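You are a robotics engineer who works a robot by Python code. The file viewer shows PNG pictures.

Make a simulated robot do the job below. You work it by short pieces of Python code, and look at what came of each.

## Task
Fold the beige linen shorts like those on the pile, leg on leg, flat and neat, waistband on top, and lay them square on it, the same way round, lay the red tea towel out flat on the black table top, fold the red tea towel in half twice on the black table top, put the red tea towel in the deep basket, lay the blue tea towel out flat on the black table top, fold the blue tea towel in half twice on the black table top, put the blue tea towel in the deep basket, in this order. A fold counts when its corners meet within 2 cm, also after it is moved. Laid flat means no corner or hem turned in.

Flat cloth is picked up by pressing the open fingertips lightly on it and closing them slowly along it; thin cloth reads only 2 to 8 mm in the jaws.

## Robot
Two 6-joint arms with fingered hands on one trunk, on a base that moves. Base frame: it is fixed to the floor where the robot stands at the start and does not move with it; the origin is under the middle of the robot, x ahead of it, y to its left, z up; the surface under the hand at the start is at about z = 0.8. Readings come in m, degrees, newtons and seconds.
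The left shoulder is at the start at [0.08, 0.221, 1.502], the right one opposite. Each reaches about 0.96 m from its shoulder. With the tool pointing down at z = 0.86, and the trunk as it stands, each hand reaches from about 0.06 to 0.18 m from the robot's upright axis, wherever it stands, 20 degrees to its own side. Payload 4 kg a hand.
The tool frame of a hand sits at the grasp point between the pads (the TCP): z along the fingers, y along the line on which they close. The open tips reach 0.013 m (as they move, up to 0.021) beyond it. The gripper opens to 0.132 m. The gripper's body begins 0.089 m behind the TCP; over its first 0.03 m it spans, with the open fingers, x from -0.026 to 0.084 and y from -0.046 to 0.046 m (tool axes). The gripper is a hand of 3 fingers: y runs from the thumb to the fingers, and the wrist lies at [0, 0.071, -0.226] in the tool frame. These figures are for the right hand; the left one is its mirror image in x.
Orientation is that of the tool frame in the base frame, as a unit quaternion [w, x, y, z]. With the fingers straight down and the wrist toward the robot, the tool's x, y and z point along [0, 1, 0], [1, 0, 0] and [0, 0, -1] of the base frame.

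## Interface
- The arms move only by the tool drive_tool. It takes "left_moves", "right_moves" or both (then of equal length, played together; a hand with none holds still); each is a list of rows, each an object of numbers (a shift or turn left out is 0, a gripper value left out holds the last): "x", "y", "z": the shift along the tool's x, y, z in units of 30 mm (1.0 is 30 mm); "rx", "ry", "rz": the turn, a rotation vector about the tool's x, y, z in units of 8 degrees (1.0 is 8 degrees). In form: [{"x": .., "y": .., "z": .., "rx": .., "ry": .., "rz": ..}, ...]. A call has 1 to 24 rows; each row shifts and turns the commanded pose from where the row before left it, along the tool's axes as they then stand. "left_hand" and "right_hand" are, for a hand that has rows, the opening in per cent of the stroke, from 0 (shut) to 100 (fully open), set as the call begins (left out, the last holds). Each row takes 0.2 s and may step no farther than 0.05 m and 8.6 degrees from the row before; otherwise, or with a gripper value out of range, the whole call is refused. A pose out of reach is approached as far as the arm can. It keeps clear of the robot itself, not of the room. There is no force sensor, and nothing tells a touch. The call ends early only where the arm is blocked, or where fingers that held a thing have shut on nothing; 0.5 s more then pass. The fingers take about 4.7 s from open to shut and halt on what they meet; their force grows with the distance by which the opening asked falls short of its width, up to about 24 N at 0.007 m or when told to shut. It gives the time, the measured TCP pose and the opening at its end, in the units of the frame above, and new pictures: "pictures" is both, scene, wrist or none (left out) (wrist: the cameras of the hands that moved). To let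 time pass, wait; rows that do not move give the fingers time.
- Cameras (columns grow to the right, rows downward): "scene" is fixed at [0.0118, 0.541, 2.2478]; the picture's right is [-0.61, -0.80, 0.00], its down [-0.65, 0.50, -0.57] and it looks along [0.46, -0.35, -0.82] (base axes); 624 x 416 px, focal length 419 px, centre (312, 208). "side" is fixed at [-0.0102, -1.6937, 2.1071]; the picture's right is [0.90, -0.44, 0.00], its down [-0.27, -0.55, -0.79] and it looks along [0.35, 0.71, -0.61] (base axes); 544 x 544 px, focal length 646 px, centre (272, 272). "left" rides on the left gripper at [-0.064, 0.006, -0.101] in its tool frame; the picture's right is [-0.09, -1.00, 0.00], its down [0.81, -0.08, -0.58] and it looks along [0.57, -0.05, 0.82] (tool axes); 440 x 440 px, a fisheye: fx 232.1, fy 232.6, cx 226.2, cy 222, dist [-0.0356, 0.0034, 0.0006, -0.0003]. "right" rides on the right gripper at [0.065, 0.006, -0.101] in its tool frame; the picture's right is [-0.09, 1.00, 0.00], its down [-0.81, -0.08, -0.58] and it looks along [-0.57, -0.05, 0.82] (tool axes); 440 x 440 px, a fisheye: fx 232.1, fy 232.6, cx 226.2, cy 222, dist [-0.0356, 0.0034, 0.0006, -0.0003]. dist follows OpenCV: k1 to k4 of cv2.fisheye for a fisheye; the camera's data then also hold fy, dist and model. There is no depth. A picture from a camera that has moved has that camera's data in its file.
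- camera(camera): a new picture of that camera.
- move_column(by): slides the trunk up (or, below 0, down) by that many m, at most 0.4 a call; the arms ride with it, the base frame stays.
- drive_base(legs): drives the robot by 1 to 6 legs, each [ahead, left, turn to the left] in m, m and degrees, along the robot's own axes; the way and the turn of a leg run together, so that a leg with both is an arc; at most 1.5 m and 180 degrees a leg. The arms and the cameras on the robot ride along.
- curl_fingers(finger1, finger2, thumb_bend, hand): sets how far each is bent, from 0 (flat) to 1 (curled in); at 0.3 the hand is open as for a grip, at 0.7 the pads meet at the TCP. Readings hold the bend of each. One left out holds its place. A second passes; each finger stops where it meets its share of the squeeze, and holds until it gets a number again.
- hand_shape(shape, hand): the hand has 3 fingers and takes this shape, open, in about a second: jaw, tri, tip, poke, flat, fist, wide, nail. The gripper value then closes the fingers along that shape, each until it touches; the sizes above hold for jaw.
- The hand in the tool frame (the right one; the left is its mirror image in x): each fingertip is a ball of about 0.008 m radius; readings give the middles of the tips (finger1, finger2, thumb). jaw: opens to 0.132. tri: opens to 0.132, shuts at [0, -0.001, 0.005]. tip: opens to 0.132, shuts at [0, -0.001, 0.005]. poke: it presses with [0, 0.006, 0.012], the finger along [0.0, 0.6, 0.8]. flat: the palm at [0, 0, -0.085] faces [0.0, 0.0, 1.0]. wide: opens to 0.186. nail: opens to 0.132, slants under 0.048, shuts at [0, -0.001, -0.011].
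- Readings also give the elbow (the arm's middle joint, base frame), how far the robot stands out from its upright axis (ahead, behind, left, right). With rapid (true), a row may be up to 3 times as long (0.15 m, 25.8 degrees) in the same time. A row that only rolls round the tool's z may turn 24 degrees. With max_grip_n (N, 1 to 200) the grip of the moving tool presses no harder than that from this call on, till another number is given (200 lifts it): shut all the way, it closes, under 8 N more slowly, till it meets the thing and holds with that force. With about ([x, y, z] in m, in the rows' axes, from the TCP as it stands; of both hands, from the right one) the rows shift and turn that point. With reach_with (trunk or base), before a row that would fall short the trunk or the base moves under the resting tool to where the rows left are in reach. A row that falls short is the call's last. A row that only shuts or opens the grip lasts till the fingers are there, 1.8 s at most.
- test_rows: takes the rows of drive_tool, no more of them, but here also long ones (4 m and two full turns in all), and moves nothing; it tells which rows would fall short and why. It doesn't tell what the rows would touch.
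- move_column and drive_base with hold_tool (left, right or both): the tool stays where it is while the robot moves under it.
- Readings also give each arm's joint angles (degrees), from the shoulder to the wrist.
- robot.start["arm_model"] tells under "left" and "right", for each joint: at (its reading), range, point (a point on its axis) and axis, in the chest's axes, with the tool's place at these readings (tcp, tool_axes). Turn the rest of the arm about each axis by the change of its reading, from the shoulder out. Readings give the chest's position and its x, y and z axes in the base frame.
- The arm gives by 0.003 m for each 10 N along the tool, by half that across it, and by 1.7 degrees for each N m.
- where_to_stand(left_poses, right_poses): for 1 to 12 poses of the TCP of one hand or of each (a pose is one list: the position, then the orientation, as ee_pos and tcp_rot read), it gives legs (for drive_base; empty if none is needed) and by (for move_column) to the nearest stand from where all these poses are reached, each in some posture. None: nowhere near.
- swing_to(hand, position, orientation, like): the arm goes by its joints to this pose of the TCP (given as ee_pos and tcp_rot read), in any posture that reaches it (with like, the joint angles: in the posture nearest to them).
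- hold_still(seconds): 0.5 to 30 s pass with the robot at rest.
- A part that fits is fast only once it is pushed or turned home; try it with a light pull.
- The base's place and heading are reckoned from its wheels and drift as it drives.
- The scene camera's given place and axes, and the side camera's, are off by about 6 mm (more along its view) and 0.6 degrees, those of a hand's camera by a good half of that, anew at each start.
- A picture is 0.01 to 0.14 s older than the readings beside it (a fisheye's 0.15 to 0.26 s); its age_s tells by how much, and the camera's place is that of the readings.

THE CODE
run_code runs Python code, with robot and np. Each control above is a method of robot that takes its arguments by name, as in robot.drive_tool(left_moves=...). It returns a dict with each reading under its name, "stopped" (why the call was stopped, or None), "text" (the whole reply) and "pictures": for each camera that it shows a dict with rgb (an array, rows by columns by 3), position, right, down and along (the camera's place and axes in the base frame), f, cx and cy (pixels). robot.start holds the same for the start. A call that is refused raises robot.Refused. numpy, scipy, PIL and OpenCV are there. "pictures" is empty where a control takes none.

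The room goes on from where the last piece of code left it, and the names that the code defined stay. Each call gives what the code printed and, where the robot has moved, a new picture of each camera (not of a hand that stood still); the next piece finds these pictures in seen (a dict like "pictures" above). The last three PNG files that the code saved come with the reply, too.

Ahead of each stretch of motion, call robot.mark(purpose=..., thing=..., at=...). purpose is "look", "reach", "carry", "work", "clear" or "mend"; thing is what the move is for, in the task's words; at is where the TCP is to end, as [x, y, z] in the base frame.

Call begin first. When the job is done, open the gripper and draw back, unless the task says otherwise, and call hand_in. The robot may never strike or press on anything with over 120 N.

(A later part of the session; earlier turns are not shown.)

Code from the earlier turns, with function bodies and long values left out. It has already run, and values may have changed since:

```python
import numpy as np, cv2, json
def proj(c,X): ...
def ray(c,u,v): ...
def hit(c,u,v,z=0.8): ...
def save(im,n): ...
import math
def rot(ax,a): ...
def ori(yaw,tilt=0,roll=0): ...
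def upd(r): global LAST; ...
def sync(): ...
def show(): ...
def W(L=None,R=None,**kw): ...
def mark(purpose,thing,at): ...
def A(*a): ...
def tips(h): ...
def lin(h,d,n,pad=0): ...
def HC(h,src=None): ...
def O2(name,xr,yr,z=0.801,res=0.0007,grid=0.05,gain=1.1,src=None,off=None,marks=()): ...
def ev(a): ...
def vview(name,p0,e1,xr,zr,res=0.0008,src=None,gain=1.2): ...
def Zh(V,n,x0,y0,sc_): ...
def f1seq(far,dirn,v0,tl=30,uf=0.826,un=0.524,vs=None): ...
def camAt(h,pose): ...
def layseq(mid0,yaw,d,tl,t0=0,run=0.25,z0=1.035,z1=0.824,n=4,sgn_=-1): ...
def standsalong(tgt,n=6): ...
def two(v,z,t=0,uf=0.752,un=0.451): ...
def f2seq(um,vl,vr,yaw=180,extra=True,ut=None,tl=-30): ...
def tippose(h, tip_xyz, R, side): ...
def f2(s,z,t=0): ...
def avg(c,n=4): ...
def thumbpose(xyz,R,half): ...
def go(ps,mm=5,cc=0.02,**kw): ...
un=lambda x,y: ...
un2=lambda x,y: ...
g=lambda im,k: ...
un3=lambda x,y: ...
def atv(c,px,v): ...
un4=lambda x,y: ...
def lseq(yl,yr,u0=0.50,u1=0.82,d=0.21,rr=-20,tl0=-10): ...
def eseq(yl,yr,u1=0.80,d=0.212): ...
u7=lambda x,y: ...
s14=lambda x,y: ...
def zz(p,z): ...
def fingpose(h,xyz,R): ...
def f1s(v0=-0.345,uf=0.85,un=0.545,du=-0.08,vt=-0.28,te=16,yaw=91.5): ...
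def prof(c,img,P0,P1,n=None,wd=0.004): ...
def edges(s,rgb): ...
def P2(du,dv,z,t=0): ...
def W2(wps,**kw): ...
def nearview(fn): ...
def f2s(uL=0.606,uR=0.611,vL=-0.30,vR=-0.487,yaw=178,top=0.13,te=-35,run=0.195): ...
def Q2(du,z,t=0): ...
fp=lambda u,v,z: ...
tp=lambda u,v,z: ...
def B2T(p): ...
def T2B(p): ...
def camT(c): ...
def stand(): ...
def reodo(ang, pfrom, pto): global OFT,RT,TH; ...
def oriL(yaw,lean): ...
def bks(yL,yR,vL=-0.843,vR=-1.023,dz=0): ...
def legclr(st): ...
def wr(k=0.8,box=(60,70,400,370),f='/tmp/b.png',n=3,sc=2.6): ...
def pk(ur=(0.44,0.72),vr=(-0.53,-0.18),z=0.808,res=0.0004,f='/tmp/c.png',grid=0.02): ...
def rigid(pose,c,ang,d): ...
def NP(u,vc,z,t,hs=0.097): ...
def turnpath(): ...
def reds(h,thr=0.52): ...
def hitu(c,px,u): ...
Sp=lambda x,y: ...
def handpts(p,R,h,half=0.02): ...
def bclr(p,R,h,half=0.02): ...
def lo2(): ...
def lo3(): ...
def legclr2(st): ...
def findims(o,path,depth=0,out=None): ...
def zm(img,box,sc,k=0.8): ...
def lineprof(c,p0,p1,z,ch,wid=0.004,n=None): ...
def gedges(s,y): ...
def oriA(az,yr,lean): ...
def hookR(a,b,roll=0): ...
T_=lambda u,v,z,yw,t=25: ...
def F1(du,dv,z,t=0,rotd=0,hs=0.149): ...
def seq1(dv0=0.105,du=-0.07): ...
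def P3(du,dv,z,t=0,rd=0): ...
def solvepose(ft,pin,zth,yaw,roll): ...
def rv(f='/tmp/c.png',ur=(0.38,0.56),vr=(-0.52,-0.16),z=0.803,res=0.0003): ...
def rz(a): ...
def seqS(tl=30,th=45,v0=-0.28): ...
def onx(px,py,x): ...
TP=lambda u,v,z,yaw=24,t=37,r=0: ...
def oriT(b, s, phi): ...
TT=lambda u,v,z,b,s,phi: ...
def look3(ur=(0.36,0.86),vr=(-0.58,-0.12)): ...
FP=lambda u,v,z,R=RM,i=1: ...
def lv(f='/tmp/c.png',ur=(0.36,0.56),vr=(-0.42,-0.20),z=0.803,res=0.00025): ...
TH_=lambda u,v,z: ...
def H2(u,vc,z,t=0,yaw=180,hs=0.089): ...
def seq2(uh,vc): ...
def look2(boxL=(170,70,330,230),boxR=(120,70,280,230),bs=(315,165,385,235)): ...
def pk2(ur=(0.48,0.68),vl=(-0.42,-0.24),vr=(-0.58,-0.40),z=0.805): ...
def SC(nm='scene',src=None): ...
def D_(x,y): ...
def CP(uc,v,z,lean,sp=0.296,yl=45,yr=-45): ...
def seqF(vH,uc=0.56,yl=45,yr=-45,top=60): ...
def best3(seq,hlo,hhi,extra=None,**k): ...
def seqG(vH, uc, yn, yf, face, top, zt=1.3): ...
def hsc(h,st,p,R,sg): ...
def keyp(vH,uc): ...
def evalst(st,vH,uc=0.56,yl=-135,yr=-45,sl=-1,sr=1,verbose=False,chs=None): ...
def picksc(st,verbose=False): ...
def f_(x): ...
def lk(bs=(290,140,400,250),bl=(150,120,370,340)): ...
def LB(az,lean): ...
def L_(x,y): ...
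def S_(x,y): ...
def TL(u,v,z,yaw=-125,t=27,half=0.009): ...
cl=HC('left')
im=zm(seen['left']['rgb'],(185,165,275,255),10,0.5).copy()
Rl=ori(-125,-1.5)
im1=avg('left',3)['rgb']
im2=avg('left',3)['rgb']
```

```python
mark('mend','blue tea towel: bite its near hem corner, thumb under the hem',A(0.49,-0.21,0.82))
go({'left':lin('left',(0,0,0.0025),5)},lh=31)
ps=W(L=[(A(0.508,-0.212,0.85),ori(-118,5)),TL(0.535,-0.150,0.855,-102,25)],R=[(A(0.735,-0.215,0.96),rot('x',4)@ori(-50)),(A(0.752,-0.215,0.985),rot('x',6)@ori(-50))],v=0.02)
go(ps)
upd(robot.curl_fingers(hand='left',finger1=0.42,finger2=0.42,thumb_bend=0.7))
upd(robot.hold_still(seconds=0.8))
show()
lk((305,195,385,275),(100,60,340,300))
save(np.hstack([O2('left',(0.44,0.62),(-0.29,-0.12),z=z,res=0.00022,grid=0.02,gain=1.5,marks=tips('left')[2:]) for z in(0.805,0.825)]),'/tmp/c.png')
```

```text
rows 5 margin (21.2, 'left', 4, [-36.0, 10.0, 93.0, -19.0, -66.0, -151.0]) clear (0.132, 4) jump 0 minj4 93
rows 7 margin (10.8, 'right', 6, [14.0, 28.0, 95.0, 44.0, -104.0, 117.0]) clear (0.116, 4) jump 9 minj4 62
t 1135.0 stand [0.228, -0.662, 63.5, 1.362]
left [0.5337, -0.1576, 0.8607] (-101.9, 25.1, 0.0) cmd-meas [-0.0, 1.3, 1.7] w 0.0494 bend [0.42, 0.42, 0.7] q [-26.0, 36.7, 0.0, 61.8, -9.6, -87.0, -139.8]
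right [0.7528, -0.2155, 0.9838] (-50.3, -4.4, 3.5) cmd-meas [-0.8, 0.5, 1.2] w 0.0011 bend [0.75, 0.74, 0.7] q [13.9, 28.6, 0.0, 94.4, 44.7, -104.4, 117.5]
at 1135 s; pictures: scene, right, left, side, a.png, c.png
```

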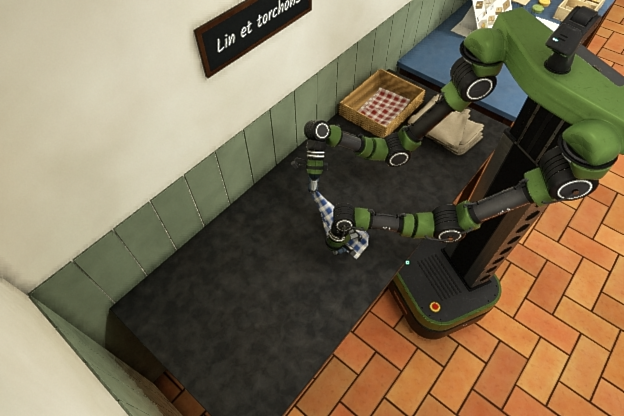

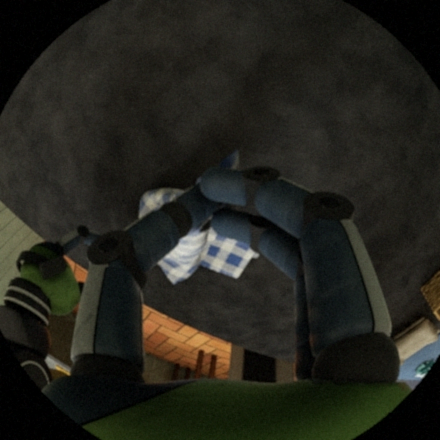

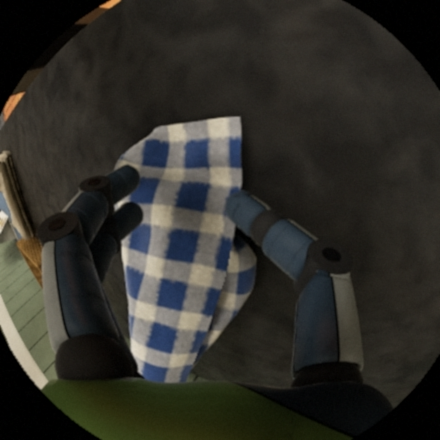

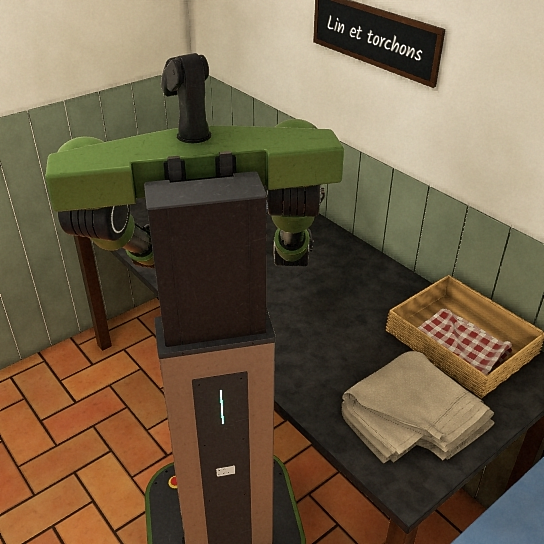

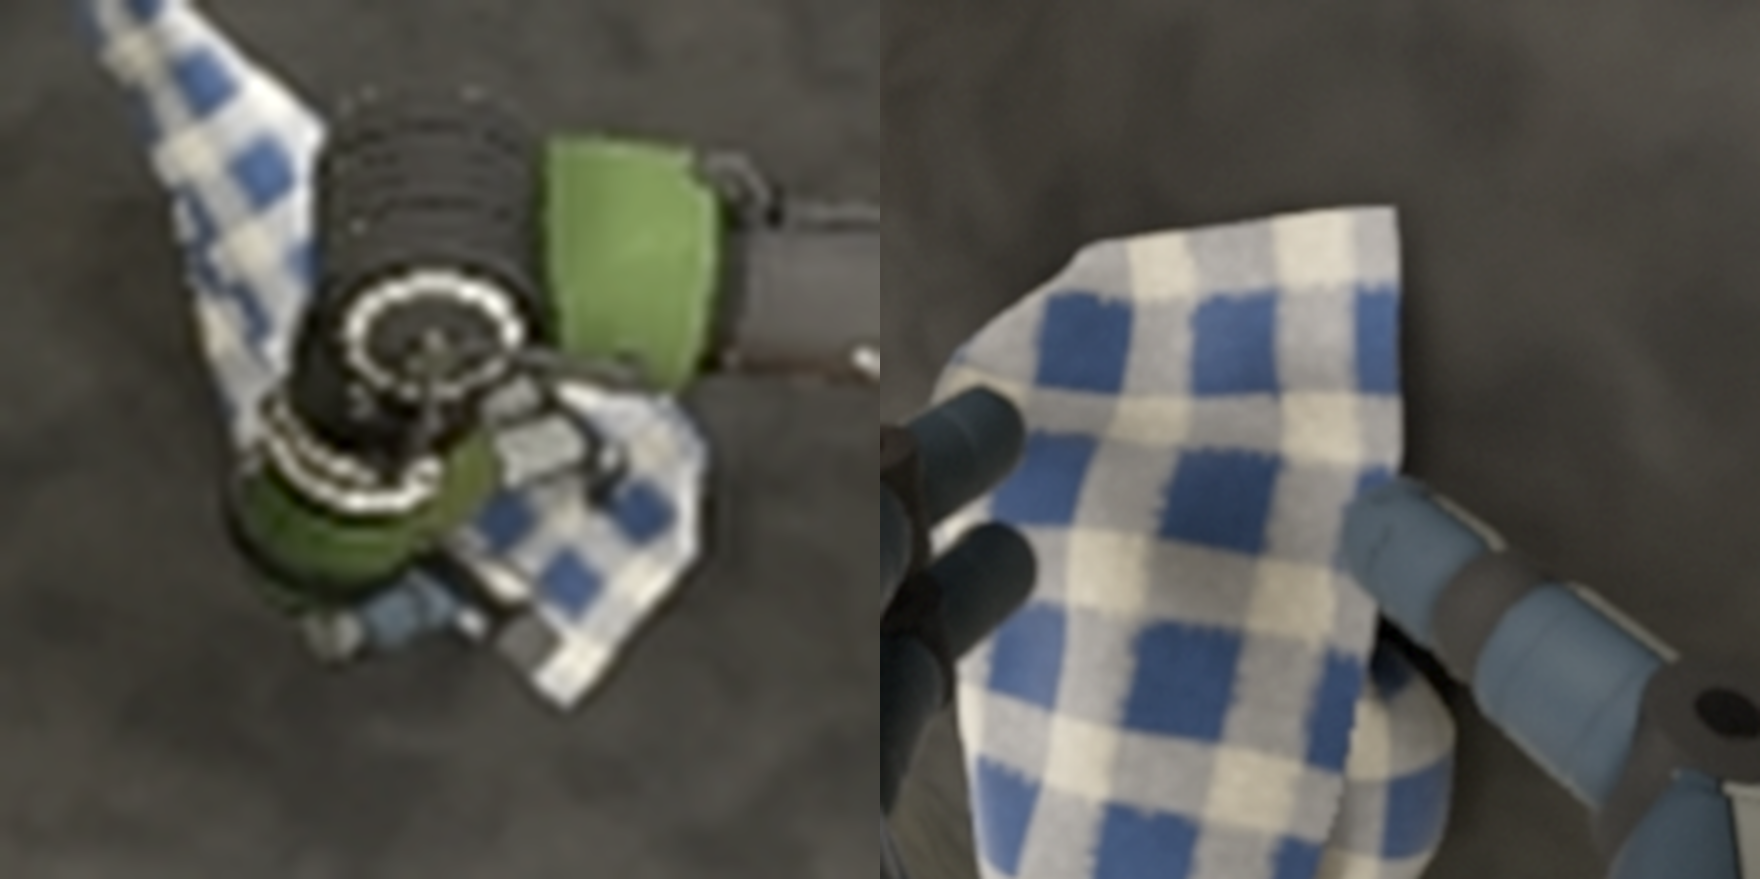

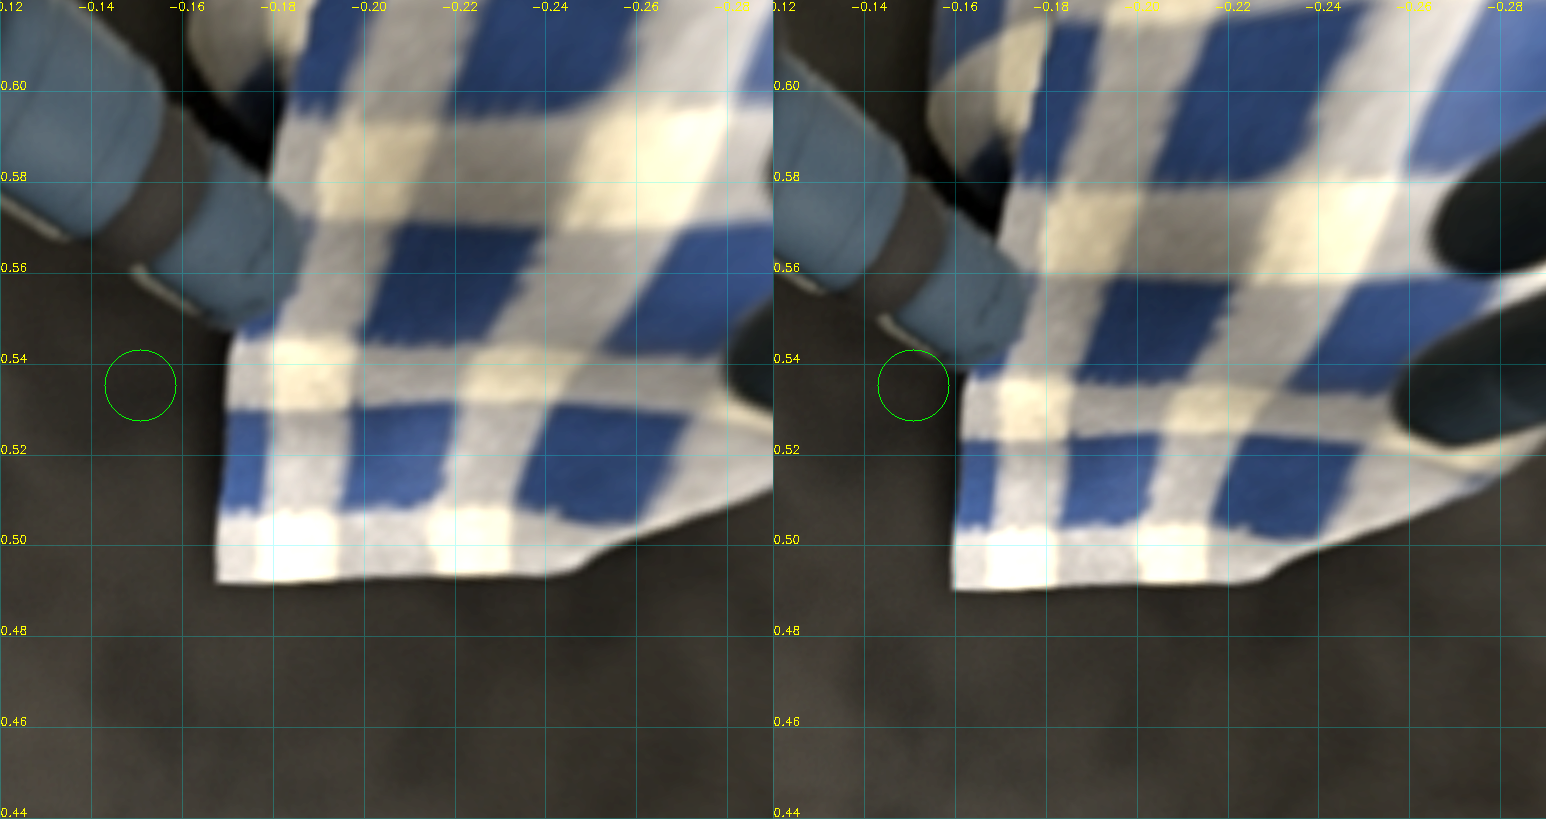

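```python
ps=W(L=[TL(0.54,-0.135,0.845,-115,28),TL(0.55,-0.125,0.83,-125,30)],R=[(A(0.725,-0.205,1.02),rot('x',16)@ori(-52)),(A(0.69,-0.195,1.055),rot('x',25)@ori(-55))],v=0.02)
go(ps)
show()
lk((305,185,395,275),(100,60,340,300))
```

```text
rows 7 margin (9.4, 'left', 6, [-25.0, 51.0, 29.0, -3.0, -71.0, -163.0]) clear (0.062, 6) jump 6 minj4 29
t 1137.4 stand [0.228, -0.662, 63.5, 1.361]
left [0.5473, -0.1303, 0.8353] (-125.0, 29.9, 0.0) cmd-meas [-0.6, 0.6, 2.7] w 0.0494 bend [0.42, 0.42, 0.7] q [-25.2, 51.9, 0.0, 29.1, -3.0, -71.1, -162.4]
right [0.691, -0.1956, 1.0537] (-57.6, -21.3, 13.0) cmd-meas [-1.0, 0.6, 1.3] w 0.0011 bend [0.75, 0.74, 0.7] q [11.6, 20.6, 0.0, 113.9, 51.6, -92.5, 124.6]
at 1137 s; pictures: scene, right, left, side, a.png
```

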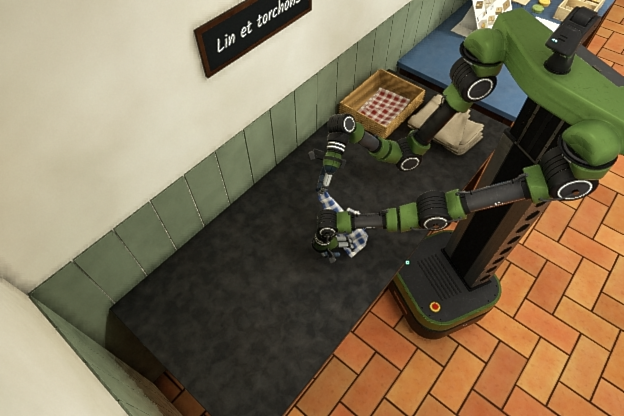

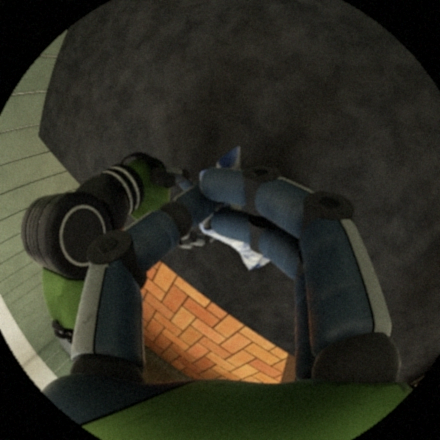

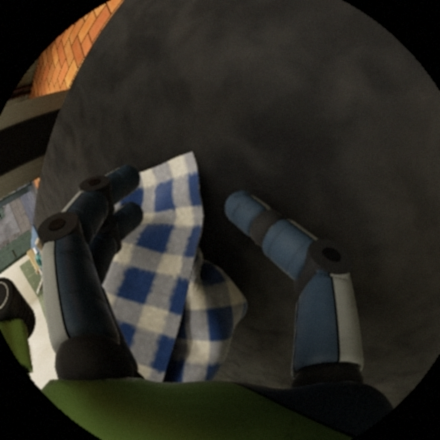

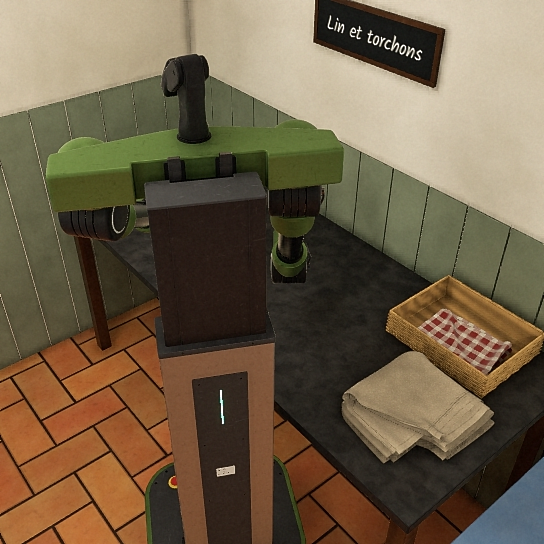

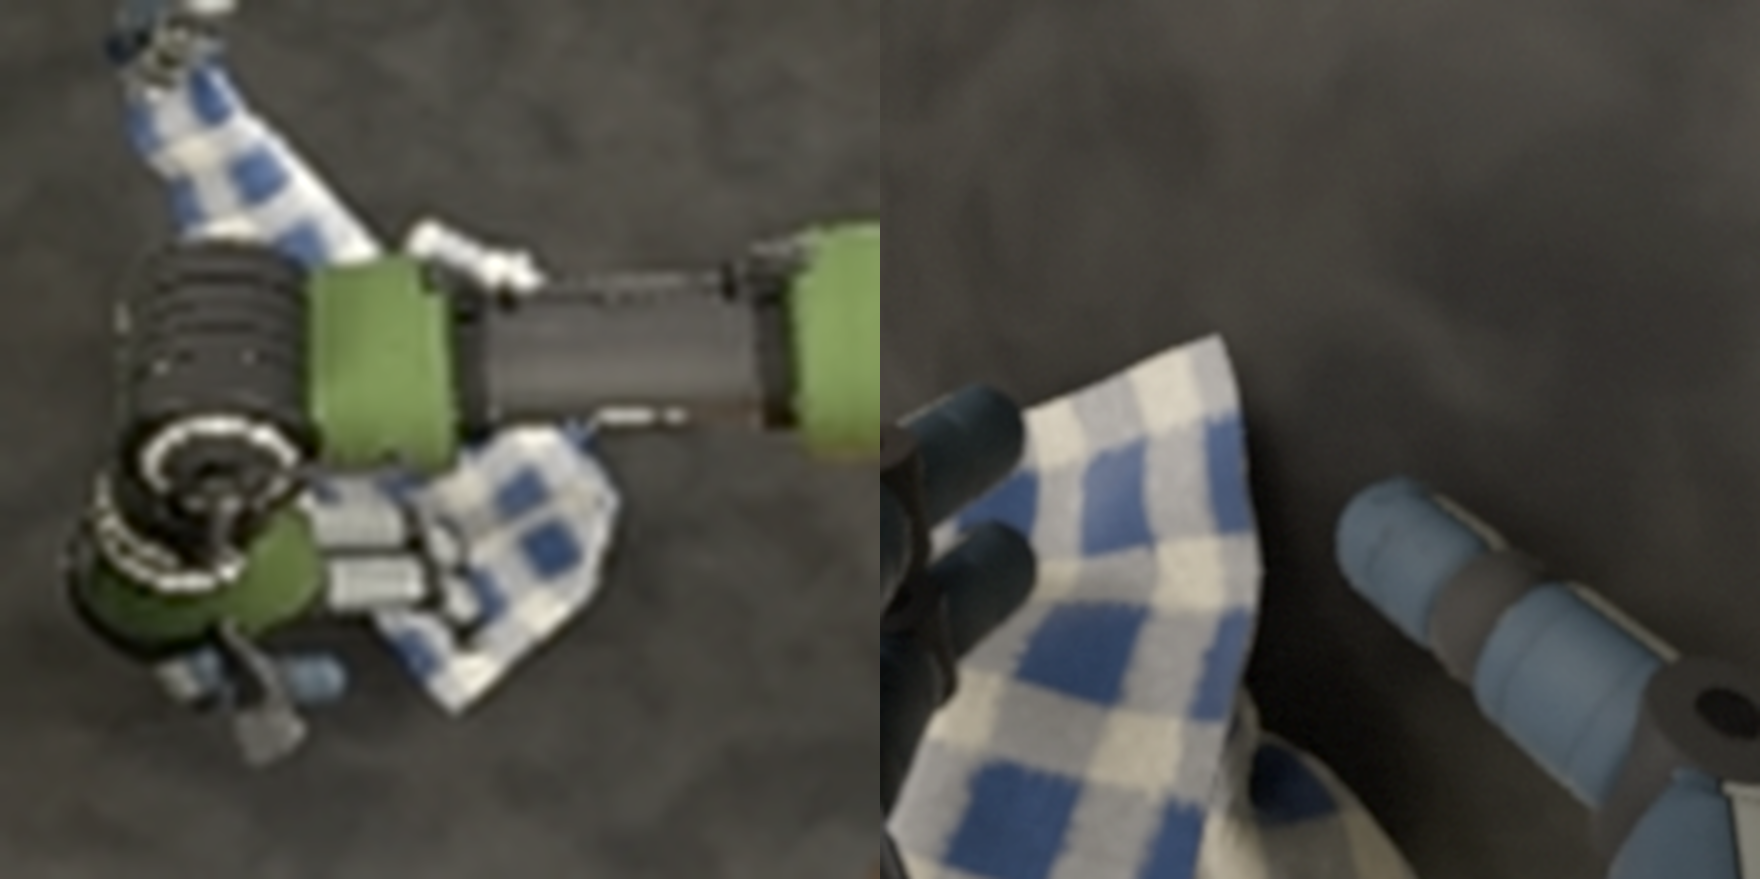

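```python
cl=HC('left'); print(cl['position'])
def LL(x,y): return (100+(x-880)/3.667-.5,60+y/3.667-.5)
def chain(c,pix,ss,z0):
    X=hit(c,*pix[0],z0); out=[X]
    for (p,s0,s1) in zip(pix[1:],ss[:-1],ss[1:]):
        d=ray(c,*p); w=X-c['position']; t0=w@d; r2=(s1-s0)**2-(w@w-t0*t0); r=math.sqrt(max(r2,0))
        a,b=c['position']+d*(t0-r),c['position']+d*(t0+r); print(s1,a.round(4),b.round(4),'' if r2>0 else 'short')
        X=a if (b[2]<X[2]-0.001 or a[2]-X[2]<(s1-s0)*0.95) else b; out.append(X)
    return np.array(out)
print(chain(cl,[LL(*p) for p in[(1217,335),(1243,418),(1257,533),(1255,608),(1222,718),(1203,810)]],[0,.017,.039,.056,.078,.095],0.803).round(4))
save(np.hstack([O2('left',(0.46,0.64),(-0.27,-0.10),z=z,res=0.00022,grid=0.02,gain=1.7,marks=tips('left')[2:]) for z in(0.805,)]),'/tmp/c.png')
```

```text
[ 0.52254557 -0.05547695  0.92545672]
0.017 [ 0.5269 -0.1595  0.8076] [ 0.5271 -0.1643  0.8022] 
0.039 [ 0.5459 -0.1587  0.8186] [ 0.5476 -0.1661  0.8109] 
0.056 [ 0.5547 -0.1535  0.8322] [ 0.5597 -0.1686  0.8178] 
0.078 [ 0.5633 -0.1498  0.8521] [ 0.5708 -0.1671  0.8386] 
0.095 [ 0.5687 -0.1441  0.8672] [ 0.5765 -0.1591  0.8574] 
[[ 0.5105 -0.1605  0.803 ]
 [ 0.5269 -0.1595  0.8076]
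 [ 0.5459 -0.1587  0.8186]
 [ 0.5547 -0.1535  0.8322]
 [ 0.5633 -0.1498  0.8521]
 [ 0.5687 -0.1441  0.8672]]
at 1137 s; pictures: c.png
```

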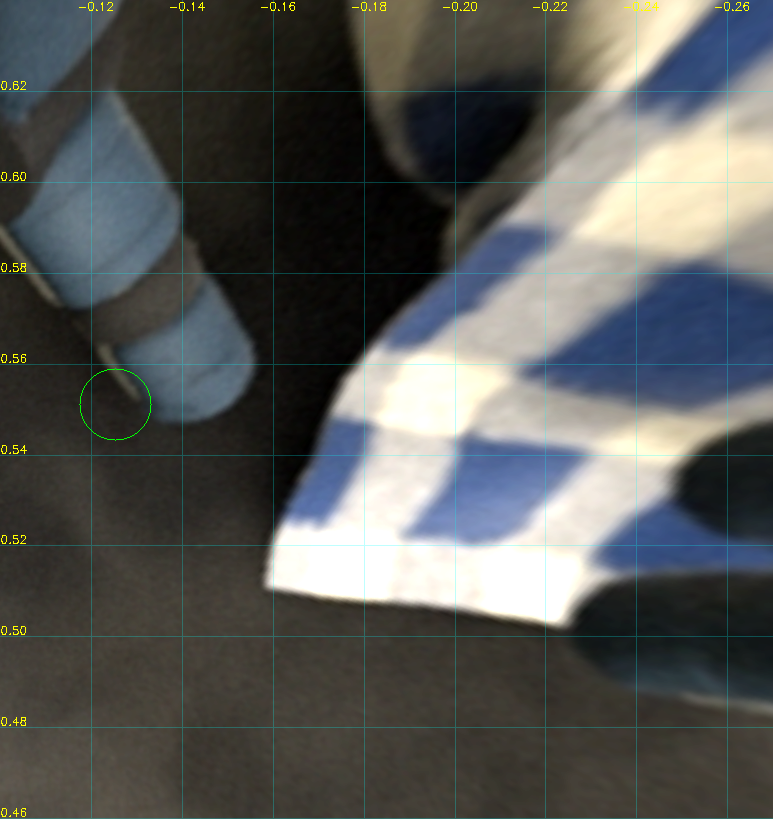

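```python
k=(-112,33)
go(W(L=[TL(0.564,-0.148,0.8145,-120,31),TL(0.567,-0.170,0.8130,*k),TL(0.560,-0.188,0.8125,*k)],v=0.012))
print(tips('left').round(4)); im1=avg('left',3)['rgb']
go(W(L=[TL(0.530,-0.187,0.8122,*k)],v=0.008))
print(tips('left').round(4)); im2=avg('left',4)['rgb']
cl=HC('left'); ims=[zm(i,(100,90,320,310),4,0.7).copy() for i in(im1,im2)]
p=(proj(cl,tips('left')[2])-np.array([100,90])+0.5)*4
for i in ims: cv2.circle(i,(int(p[0]),int(p[1])),55,(0,255,0),1)
save(np.hstack(ims),'/tmp/a.png')
```

```text
rows 8 margin (5.6, 'left', 2, [-27.0, 55.0, 20.0, -4.0, -66.0, -156.0]) clear (0.029, 6) jump 6 minj4 20
[[ 0.5289 -0.2334  0.844 ]
 [ 0.5508 -0.2425  0.8443]
 [ 0.5607 -0.1884  0.8111]]
rows 6 margin (23.8, 'left', 5, [-27.0, 38.0, 52.0, -4.0, -84.0, -148.0]) clear (0.032, 0) jump 3 minj4 41
[[ 0.4992 -0.2321  0.8438]
 [ 0.5212 -0.2411  0.8441]
 [ 0.531  -0.187   0.8109]]
at 1142 s; pictures: scene, left, side, a.png
```

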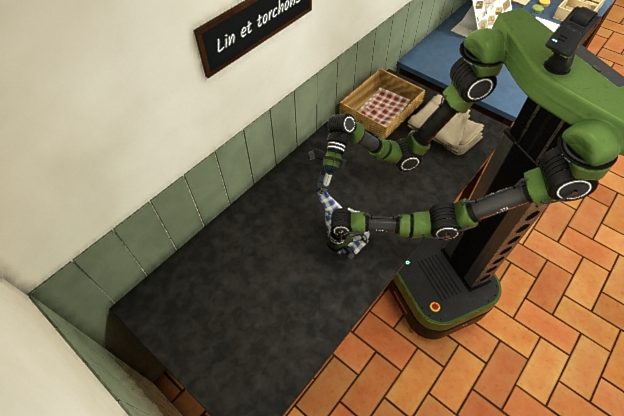

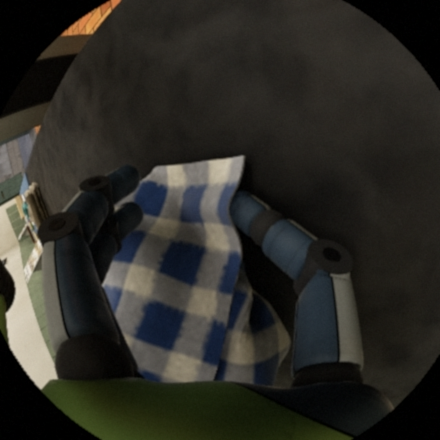

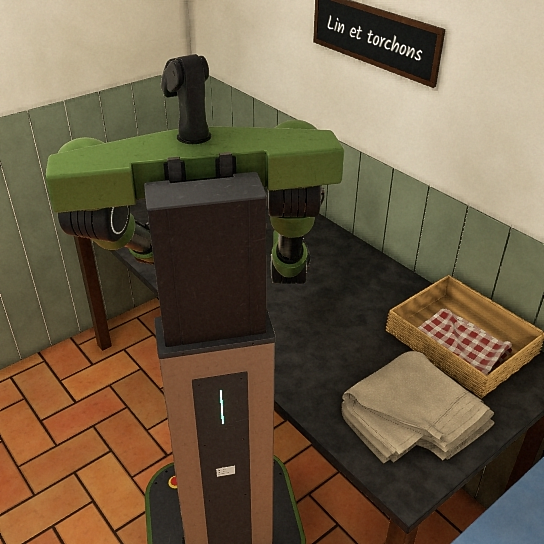

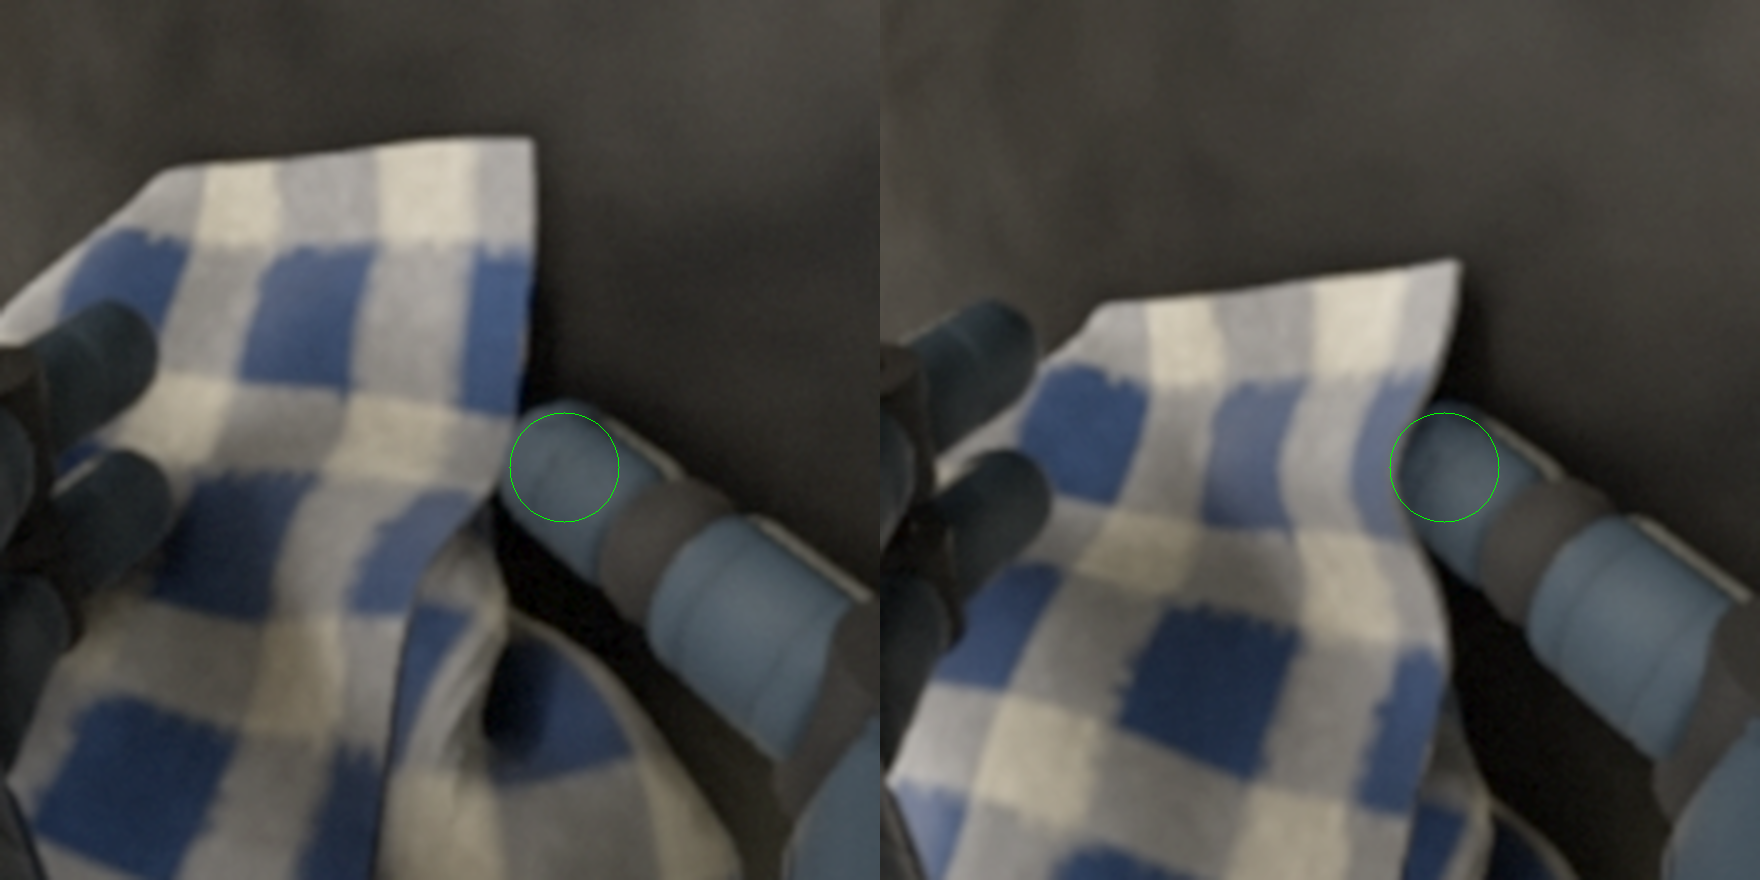

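```python
k=(-112,35)
go(W(L=[TL(0.556,-0.186,0.8122,*k),TL(0.566,-0.200,0.8122,*k),TL(0.562,-0.222,0.8122,*k)],v=0.011))
print(tips('left').round(4)); im1=avg('left',3)['rgb']
go(W(L=[TL(0.530,-0.219,0.8122,*k)],v=0.008))
print(tips('left').round(4)); im2=avg('left',4)['rgb']
cl=HC('left'); ims=[zm(i,(100,90,320,310),4,0.7).copy() for i in(im1,im2)]
p=(proj(cl,tips('left')[2])-np.array([100,90])+0.5)*4
for i in ims: cv2.circle(i,(int(p[0]),int(p[1])),55,(0,255,0),1)
save(np.hstack(ims),'/tmp/a.png')
```

```text
rows 8 margin (20.1, 'left', 3, [-29.0, 47.0, 34.0, -3.0, -77.0, -146.0]) clear (0.014, 6) jump 7 minj4 34
Traceback (most recent call last):
  File "code552", line 2, in <module>
    go(W(L=[TL(0.556,-0.186,0.8122,*k),TL(0.566,-0.200,0.8122,*k),TL(0.562,-0.222,0.8122,*k)],v=0.011))
    ~~^^^^^^^^^^^^^^^^^^^^^^^^^^^^^^^^^^^^^^^^^^^^^^^^^^^^^^^^^^^^^^^^^^^^^^^^^^^^^^^^^^^^^^^^^^^^^^^^^
  File "code188", line 4, in go
    if m[0]<mm or m[1]<cc: raise RuntimeError('path not OK %s'%(m,))
                           ^^^^^^^^^^^^^^^^^^^^^^^^^^^^^^^^^^^^^^^^^
RuntimeError: path not OK (20.1, 0.014, np.float64(7.0383922957576885))
at 1142 s; pictures: none, as the robot has not moved
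```

```python
Rr=rot('x',22)@ori(-55)
ps=W(L=[TL(0.554,-0.186,0.8122,*k),TL(0.563,-0.200,0.8122,*k),TL(0.560,-0.222,0.8122,*k)],R=[(A(0.70,-0.195,1.05),Rr),(A(0.706,-0.195,1.047),Rr),(A(0.708,-0.195,1.046),Rr)],v=0.011)
go(ps)
print(tips('left').round(4)); im1=avg('left',3)['rgb']
go(W(L=[TL(0.532,-0.219,0.8122,*k)],v=0.008))
print(tips('left').round(4)); im2=avg('left',4)['rgb']
cl=HC('left'); ims=[zm(i,(100,90,320,310),4,0.7).copy() for i in(im1,im2)]
p=(proj(cl,tips('left')[2])-np.array([100,90])+0.5)*4
for i in ims: cv2.circle(i,(int(p[0]),int(p[1])),55,(0,255,0),1)
save(np.hstack(ims),'/tmp/a.png')
```

```text
rows 8 margin (20.4, 'right', 2, [12.0, 22.0, 112.0, 50.0, -95.0, 125.0]) clear (0.033, 7) jump 7 minj4 36
[[ 0.5294 -0.2662  0.8455]
 [ 0.5513 -0.2752  0.8457]
 [ 0.5607 -0.222   0.811 ]]
rows 6 margin (25.9, 'left', 5, [-29.0, 35.0, 55.0, -3.0, -87.0, -146.0]) clear (0.036, 0) jump 2 minj4 47
[[ 0.5016 -0.2636  0.8457]
 [ 0.5235 -0.2726  0.8459]
 [ 0.533  -0.2194  0.8111]]
at 1145 s; pictures: scene, right, left, side, a.png
```

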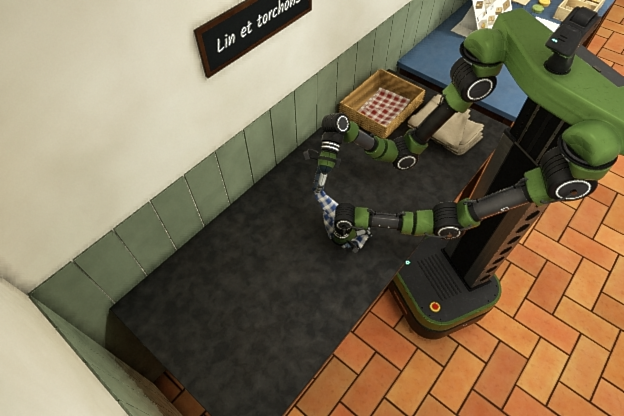

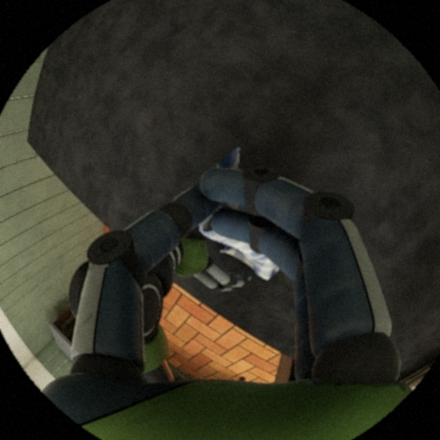

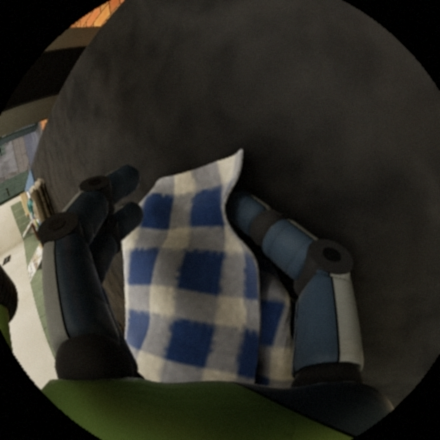

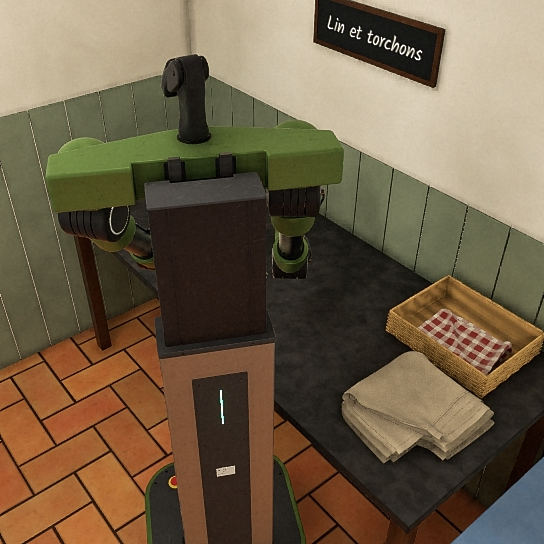

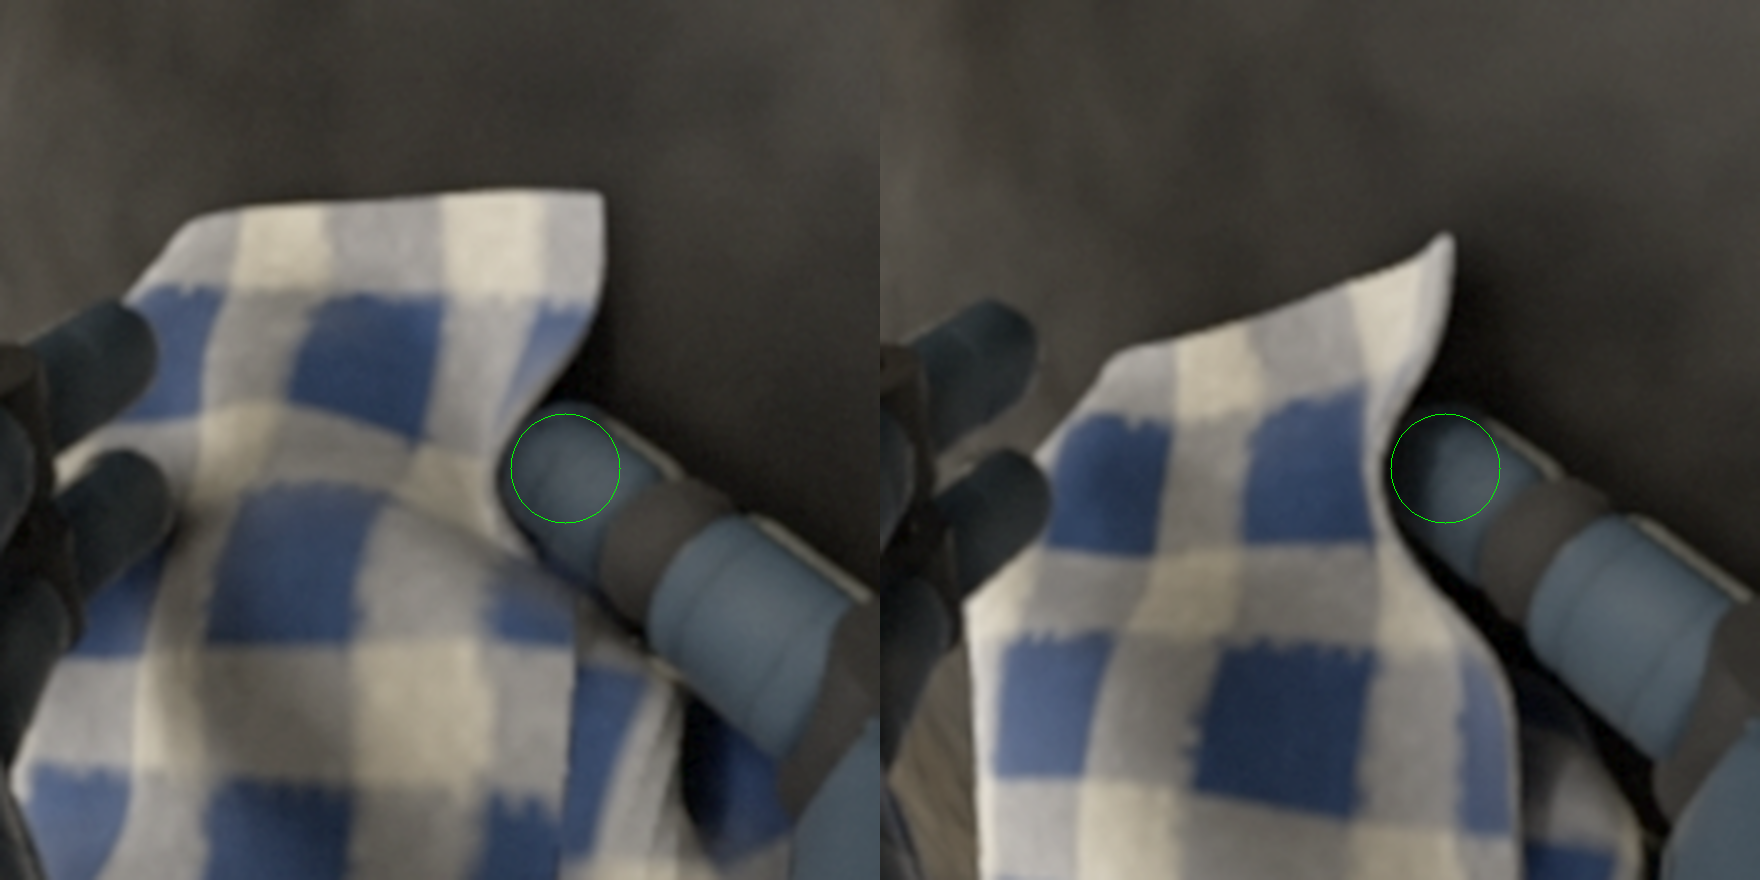

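```python
go(W(L=[TL(0.530,-0.223,0.8118,-110,24)],v=0.006,w=4))
upd(robot.curl_fingers(hand='left',finger1=0.76,finger2=0.76,thumb_bend=0.72))
im1=avg('left',1)['rgb']
upd(robot.hold_still(seconds=3.0))
show(); print(tips('left').round(4)); im2=avg('left',6)['rgb']
save(np.hstack([zm(i,(140,120,300,280),5.5,0.6) for i in(im1,im2)]),'/tmp/a.png')
```

```text
rows 5 margin (26.5, 'left', 0, [-30.0, 34.0, 58.0, -4.0, -87.0, -146.0]) clear (0.062, 0) jump 5 minj4 58
t 1151.5 stand [0.228, -0.662, 63.5, 1.36]
left [0.528, -0.2299, 0.8177] (-109.9, 24.3, 0.2) cmd-meas [-0.2, 0.7, 1.4] w 0.0018 bend [0.74, 0.74, 0.7] q [-32.0, 27.9, 0.0, 69.7, -9.6, -85.0, -141.6]
right [0.7087, -0.1951, 1.0451] (-57.1, -18.7, 11.6) cmd-meas [-0.7, 0.1, 0.9] w 0.0011 bend [0.75, 0.74, 0.7] q [12.6, 22.9, 0.0, 109.9, 51.1, -94.5, 124.0]
[[ 0.5163 -0.2284  0.8192]
 [ 0.5391 -0.2347  0.8199]
 [ 0.5304 -0.2227  0.8094]]
at 1152 s; pictures: scene, left, side, a.png
```

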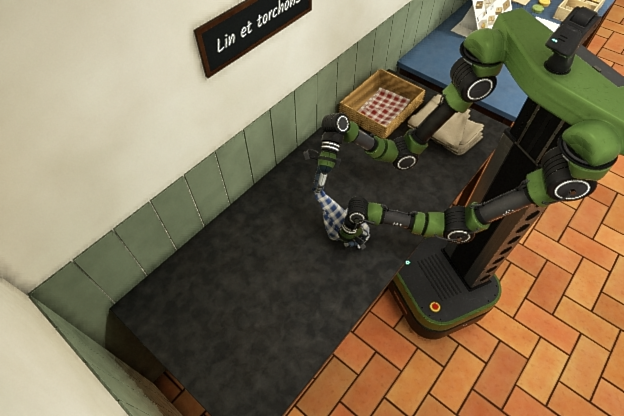

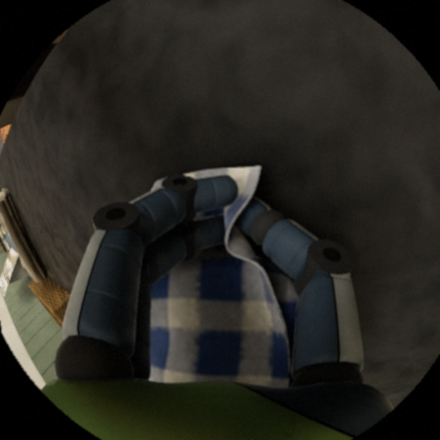

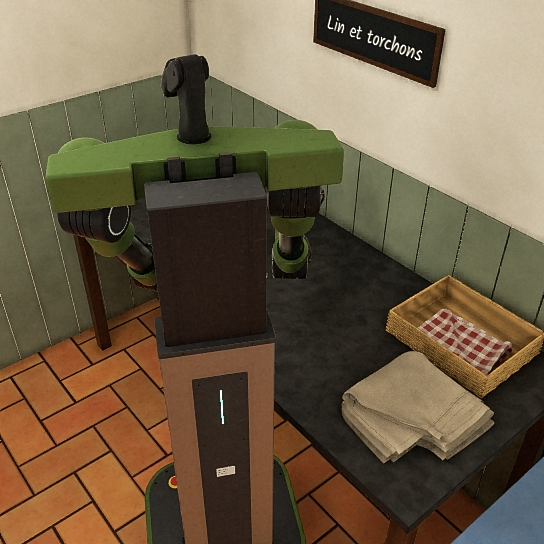

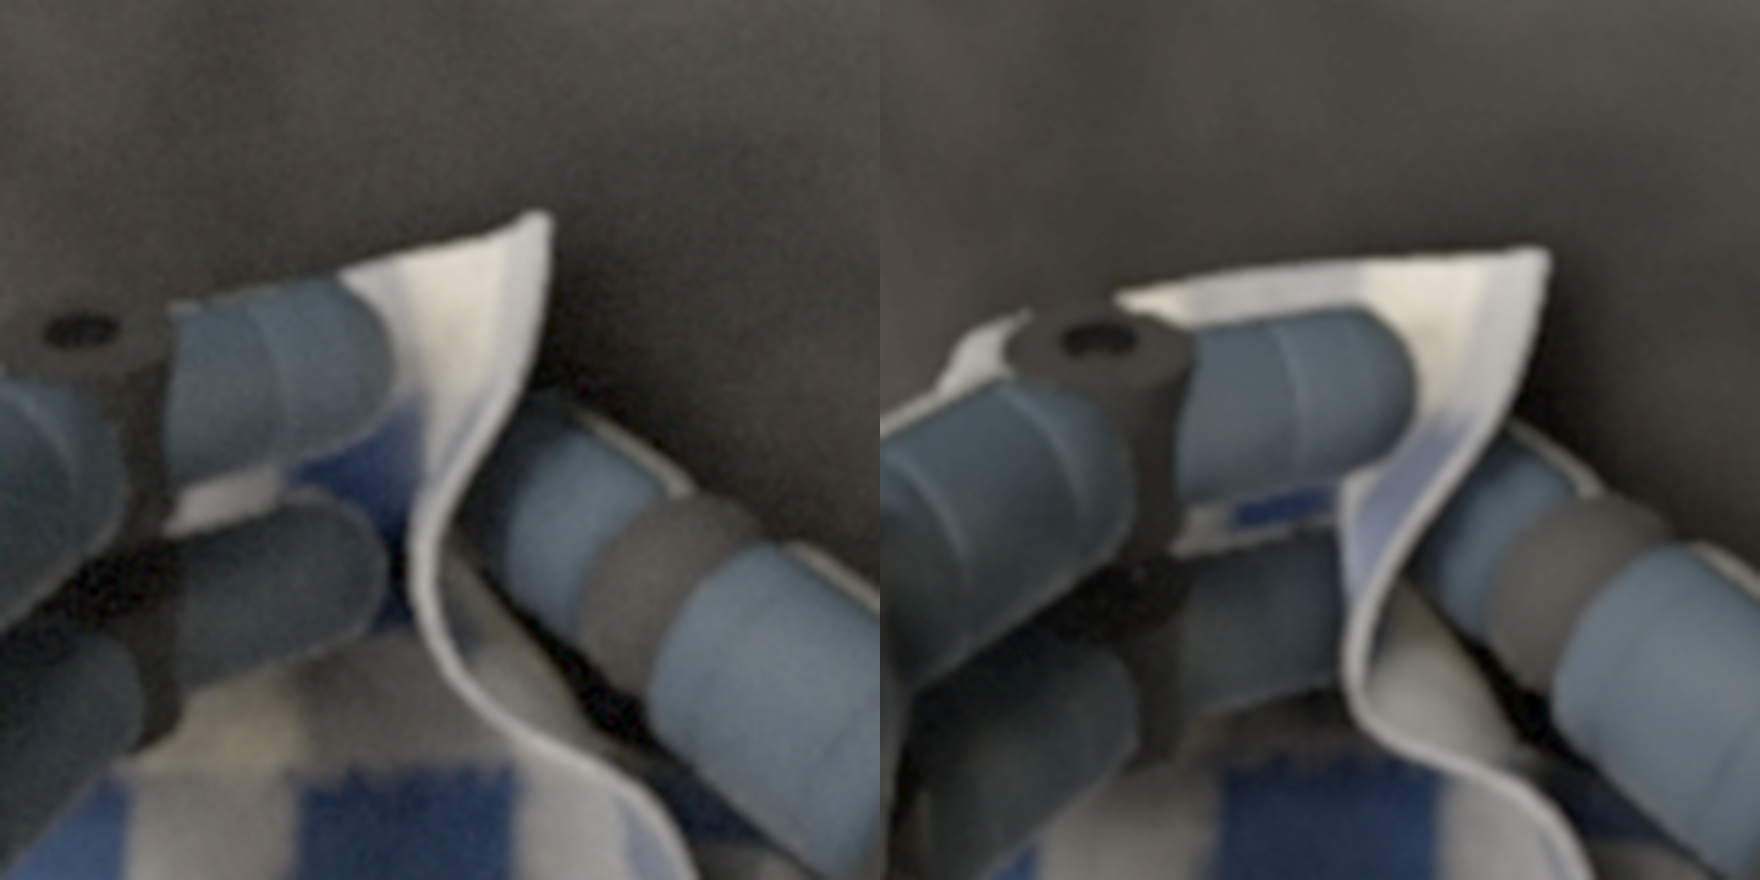

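```python
mark('mend','blue tea towel: hang it by its hem corners',A(0.395,-0.16,1.31))
UL=0.395
def HP(v,z,ll,lr,sp=0.278,yl=-98,yr=-55,du=0): return (A(UL+du,v,z),rot('x',ll)@ori(yl)),(A(UL+du+sp,v,z),rot('x',lr)@ori(yr))
ps=W2([((A(0.515,-0.222,0.85),ori(-108,18)),(A(0.705,-0.195,1.04),rot('x',22)@ori(-55))),((A(0.46,-0.205,0.94),ori(-102,5)),(A(0.695,-0.195,1.02),rot('x',22)@ori(-55))),HP(-0.195,1.01,8,22)],v=0.03)
go(ps)
upd(robot.move_column(by=0.196)); sync()
go(W2([HP(-0.16,1.31,22,40)],v=0.03))
upd(robot.hold_still(seconds=1.5))
show()
seen['scene']=avg('scene',6); seen['side']=avg('side',4)
save(zm(seen['scene']['rgb'],(300,130,460,290),6,0.7),'/tmp/a.png')
wr(0.7,(0,40,440,400),sc=2.0)
```

```text
rows 10 margin (15.0, 'left', 9, [-32.0, 11.0, 125.0, -36.0, -100.0, -148.0]) clear (0.083, 0) jump 8 minj4 75
rows 6 margin (13.3, 'left', 5, [-34.0, 19.0, 130.0, -46.0, -99.0, -159.0]) clear (0.176, 0) jump 2 minj4 113
t 1161.2 stand [0.228, -0.662, 63.5, 1.556]
left [0.3941, -0.1608, 1.3112] (-97.2, -21.9, -2.8) cmd-meas [0.9, 0.8, -1.2] w 0.0021 bend [0.74, 0.74, 0.7] q [-34.0, 20.0, 0.0, 130.3, -47.0, -99.0, -159.1]
right [0.6723, -0.1602, 1.3101] (-61.7, -36.1, 17.8) cmd-meas [0.7, 0.2, -0.1] w 0.0011 bend [0.75, 0.74, 0.7] q [10.1, 20.4, 0.0, 118.0, 56.9, -81.6, 122.3]
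at 1163 s; pictures: scene, right, left, side, a.png, b.png
```

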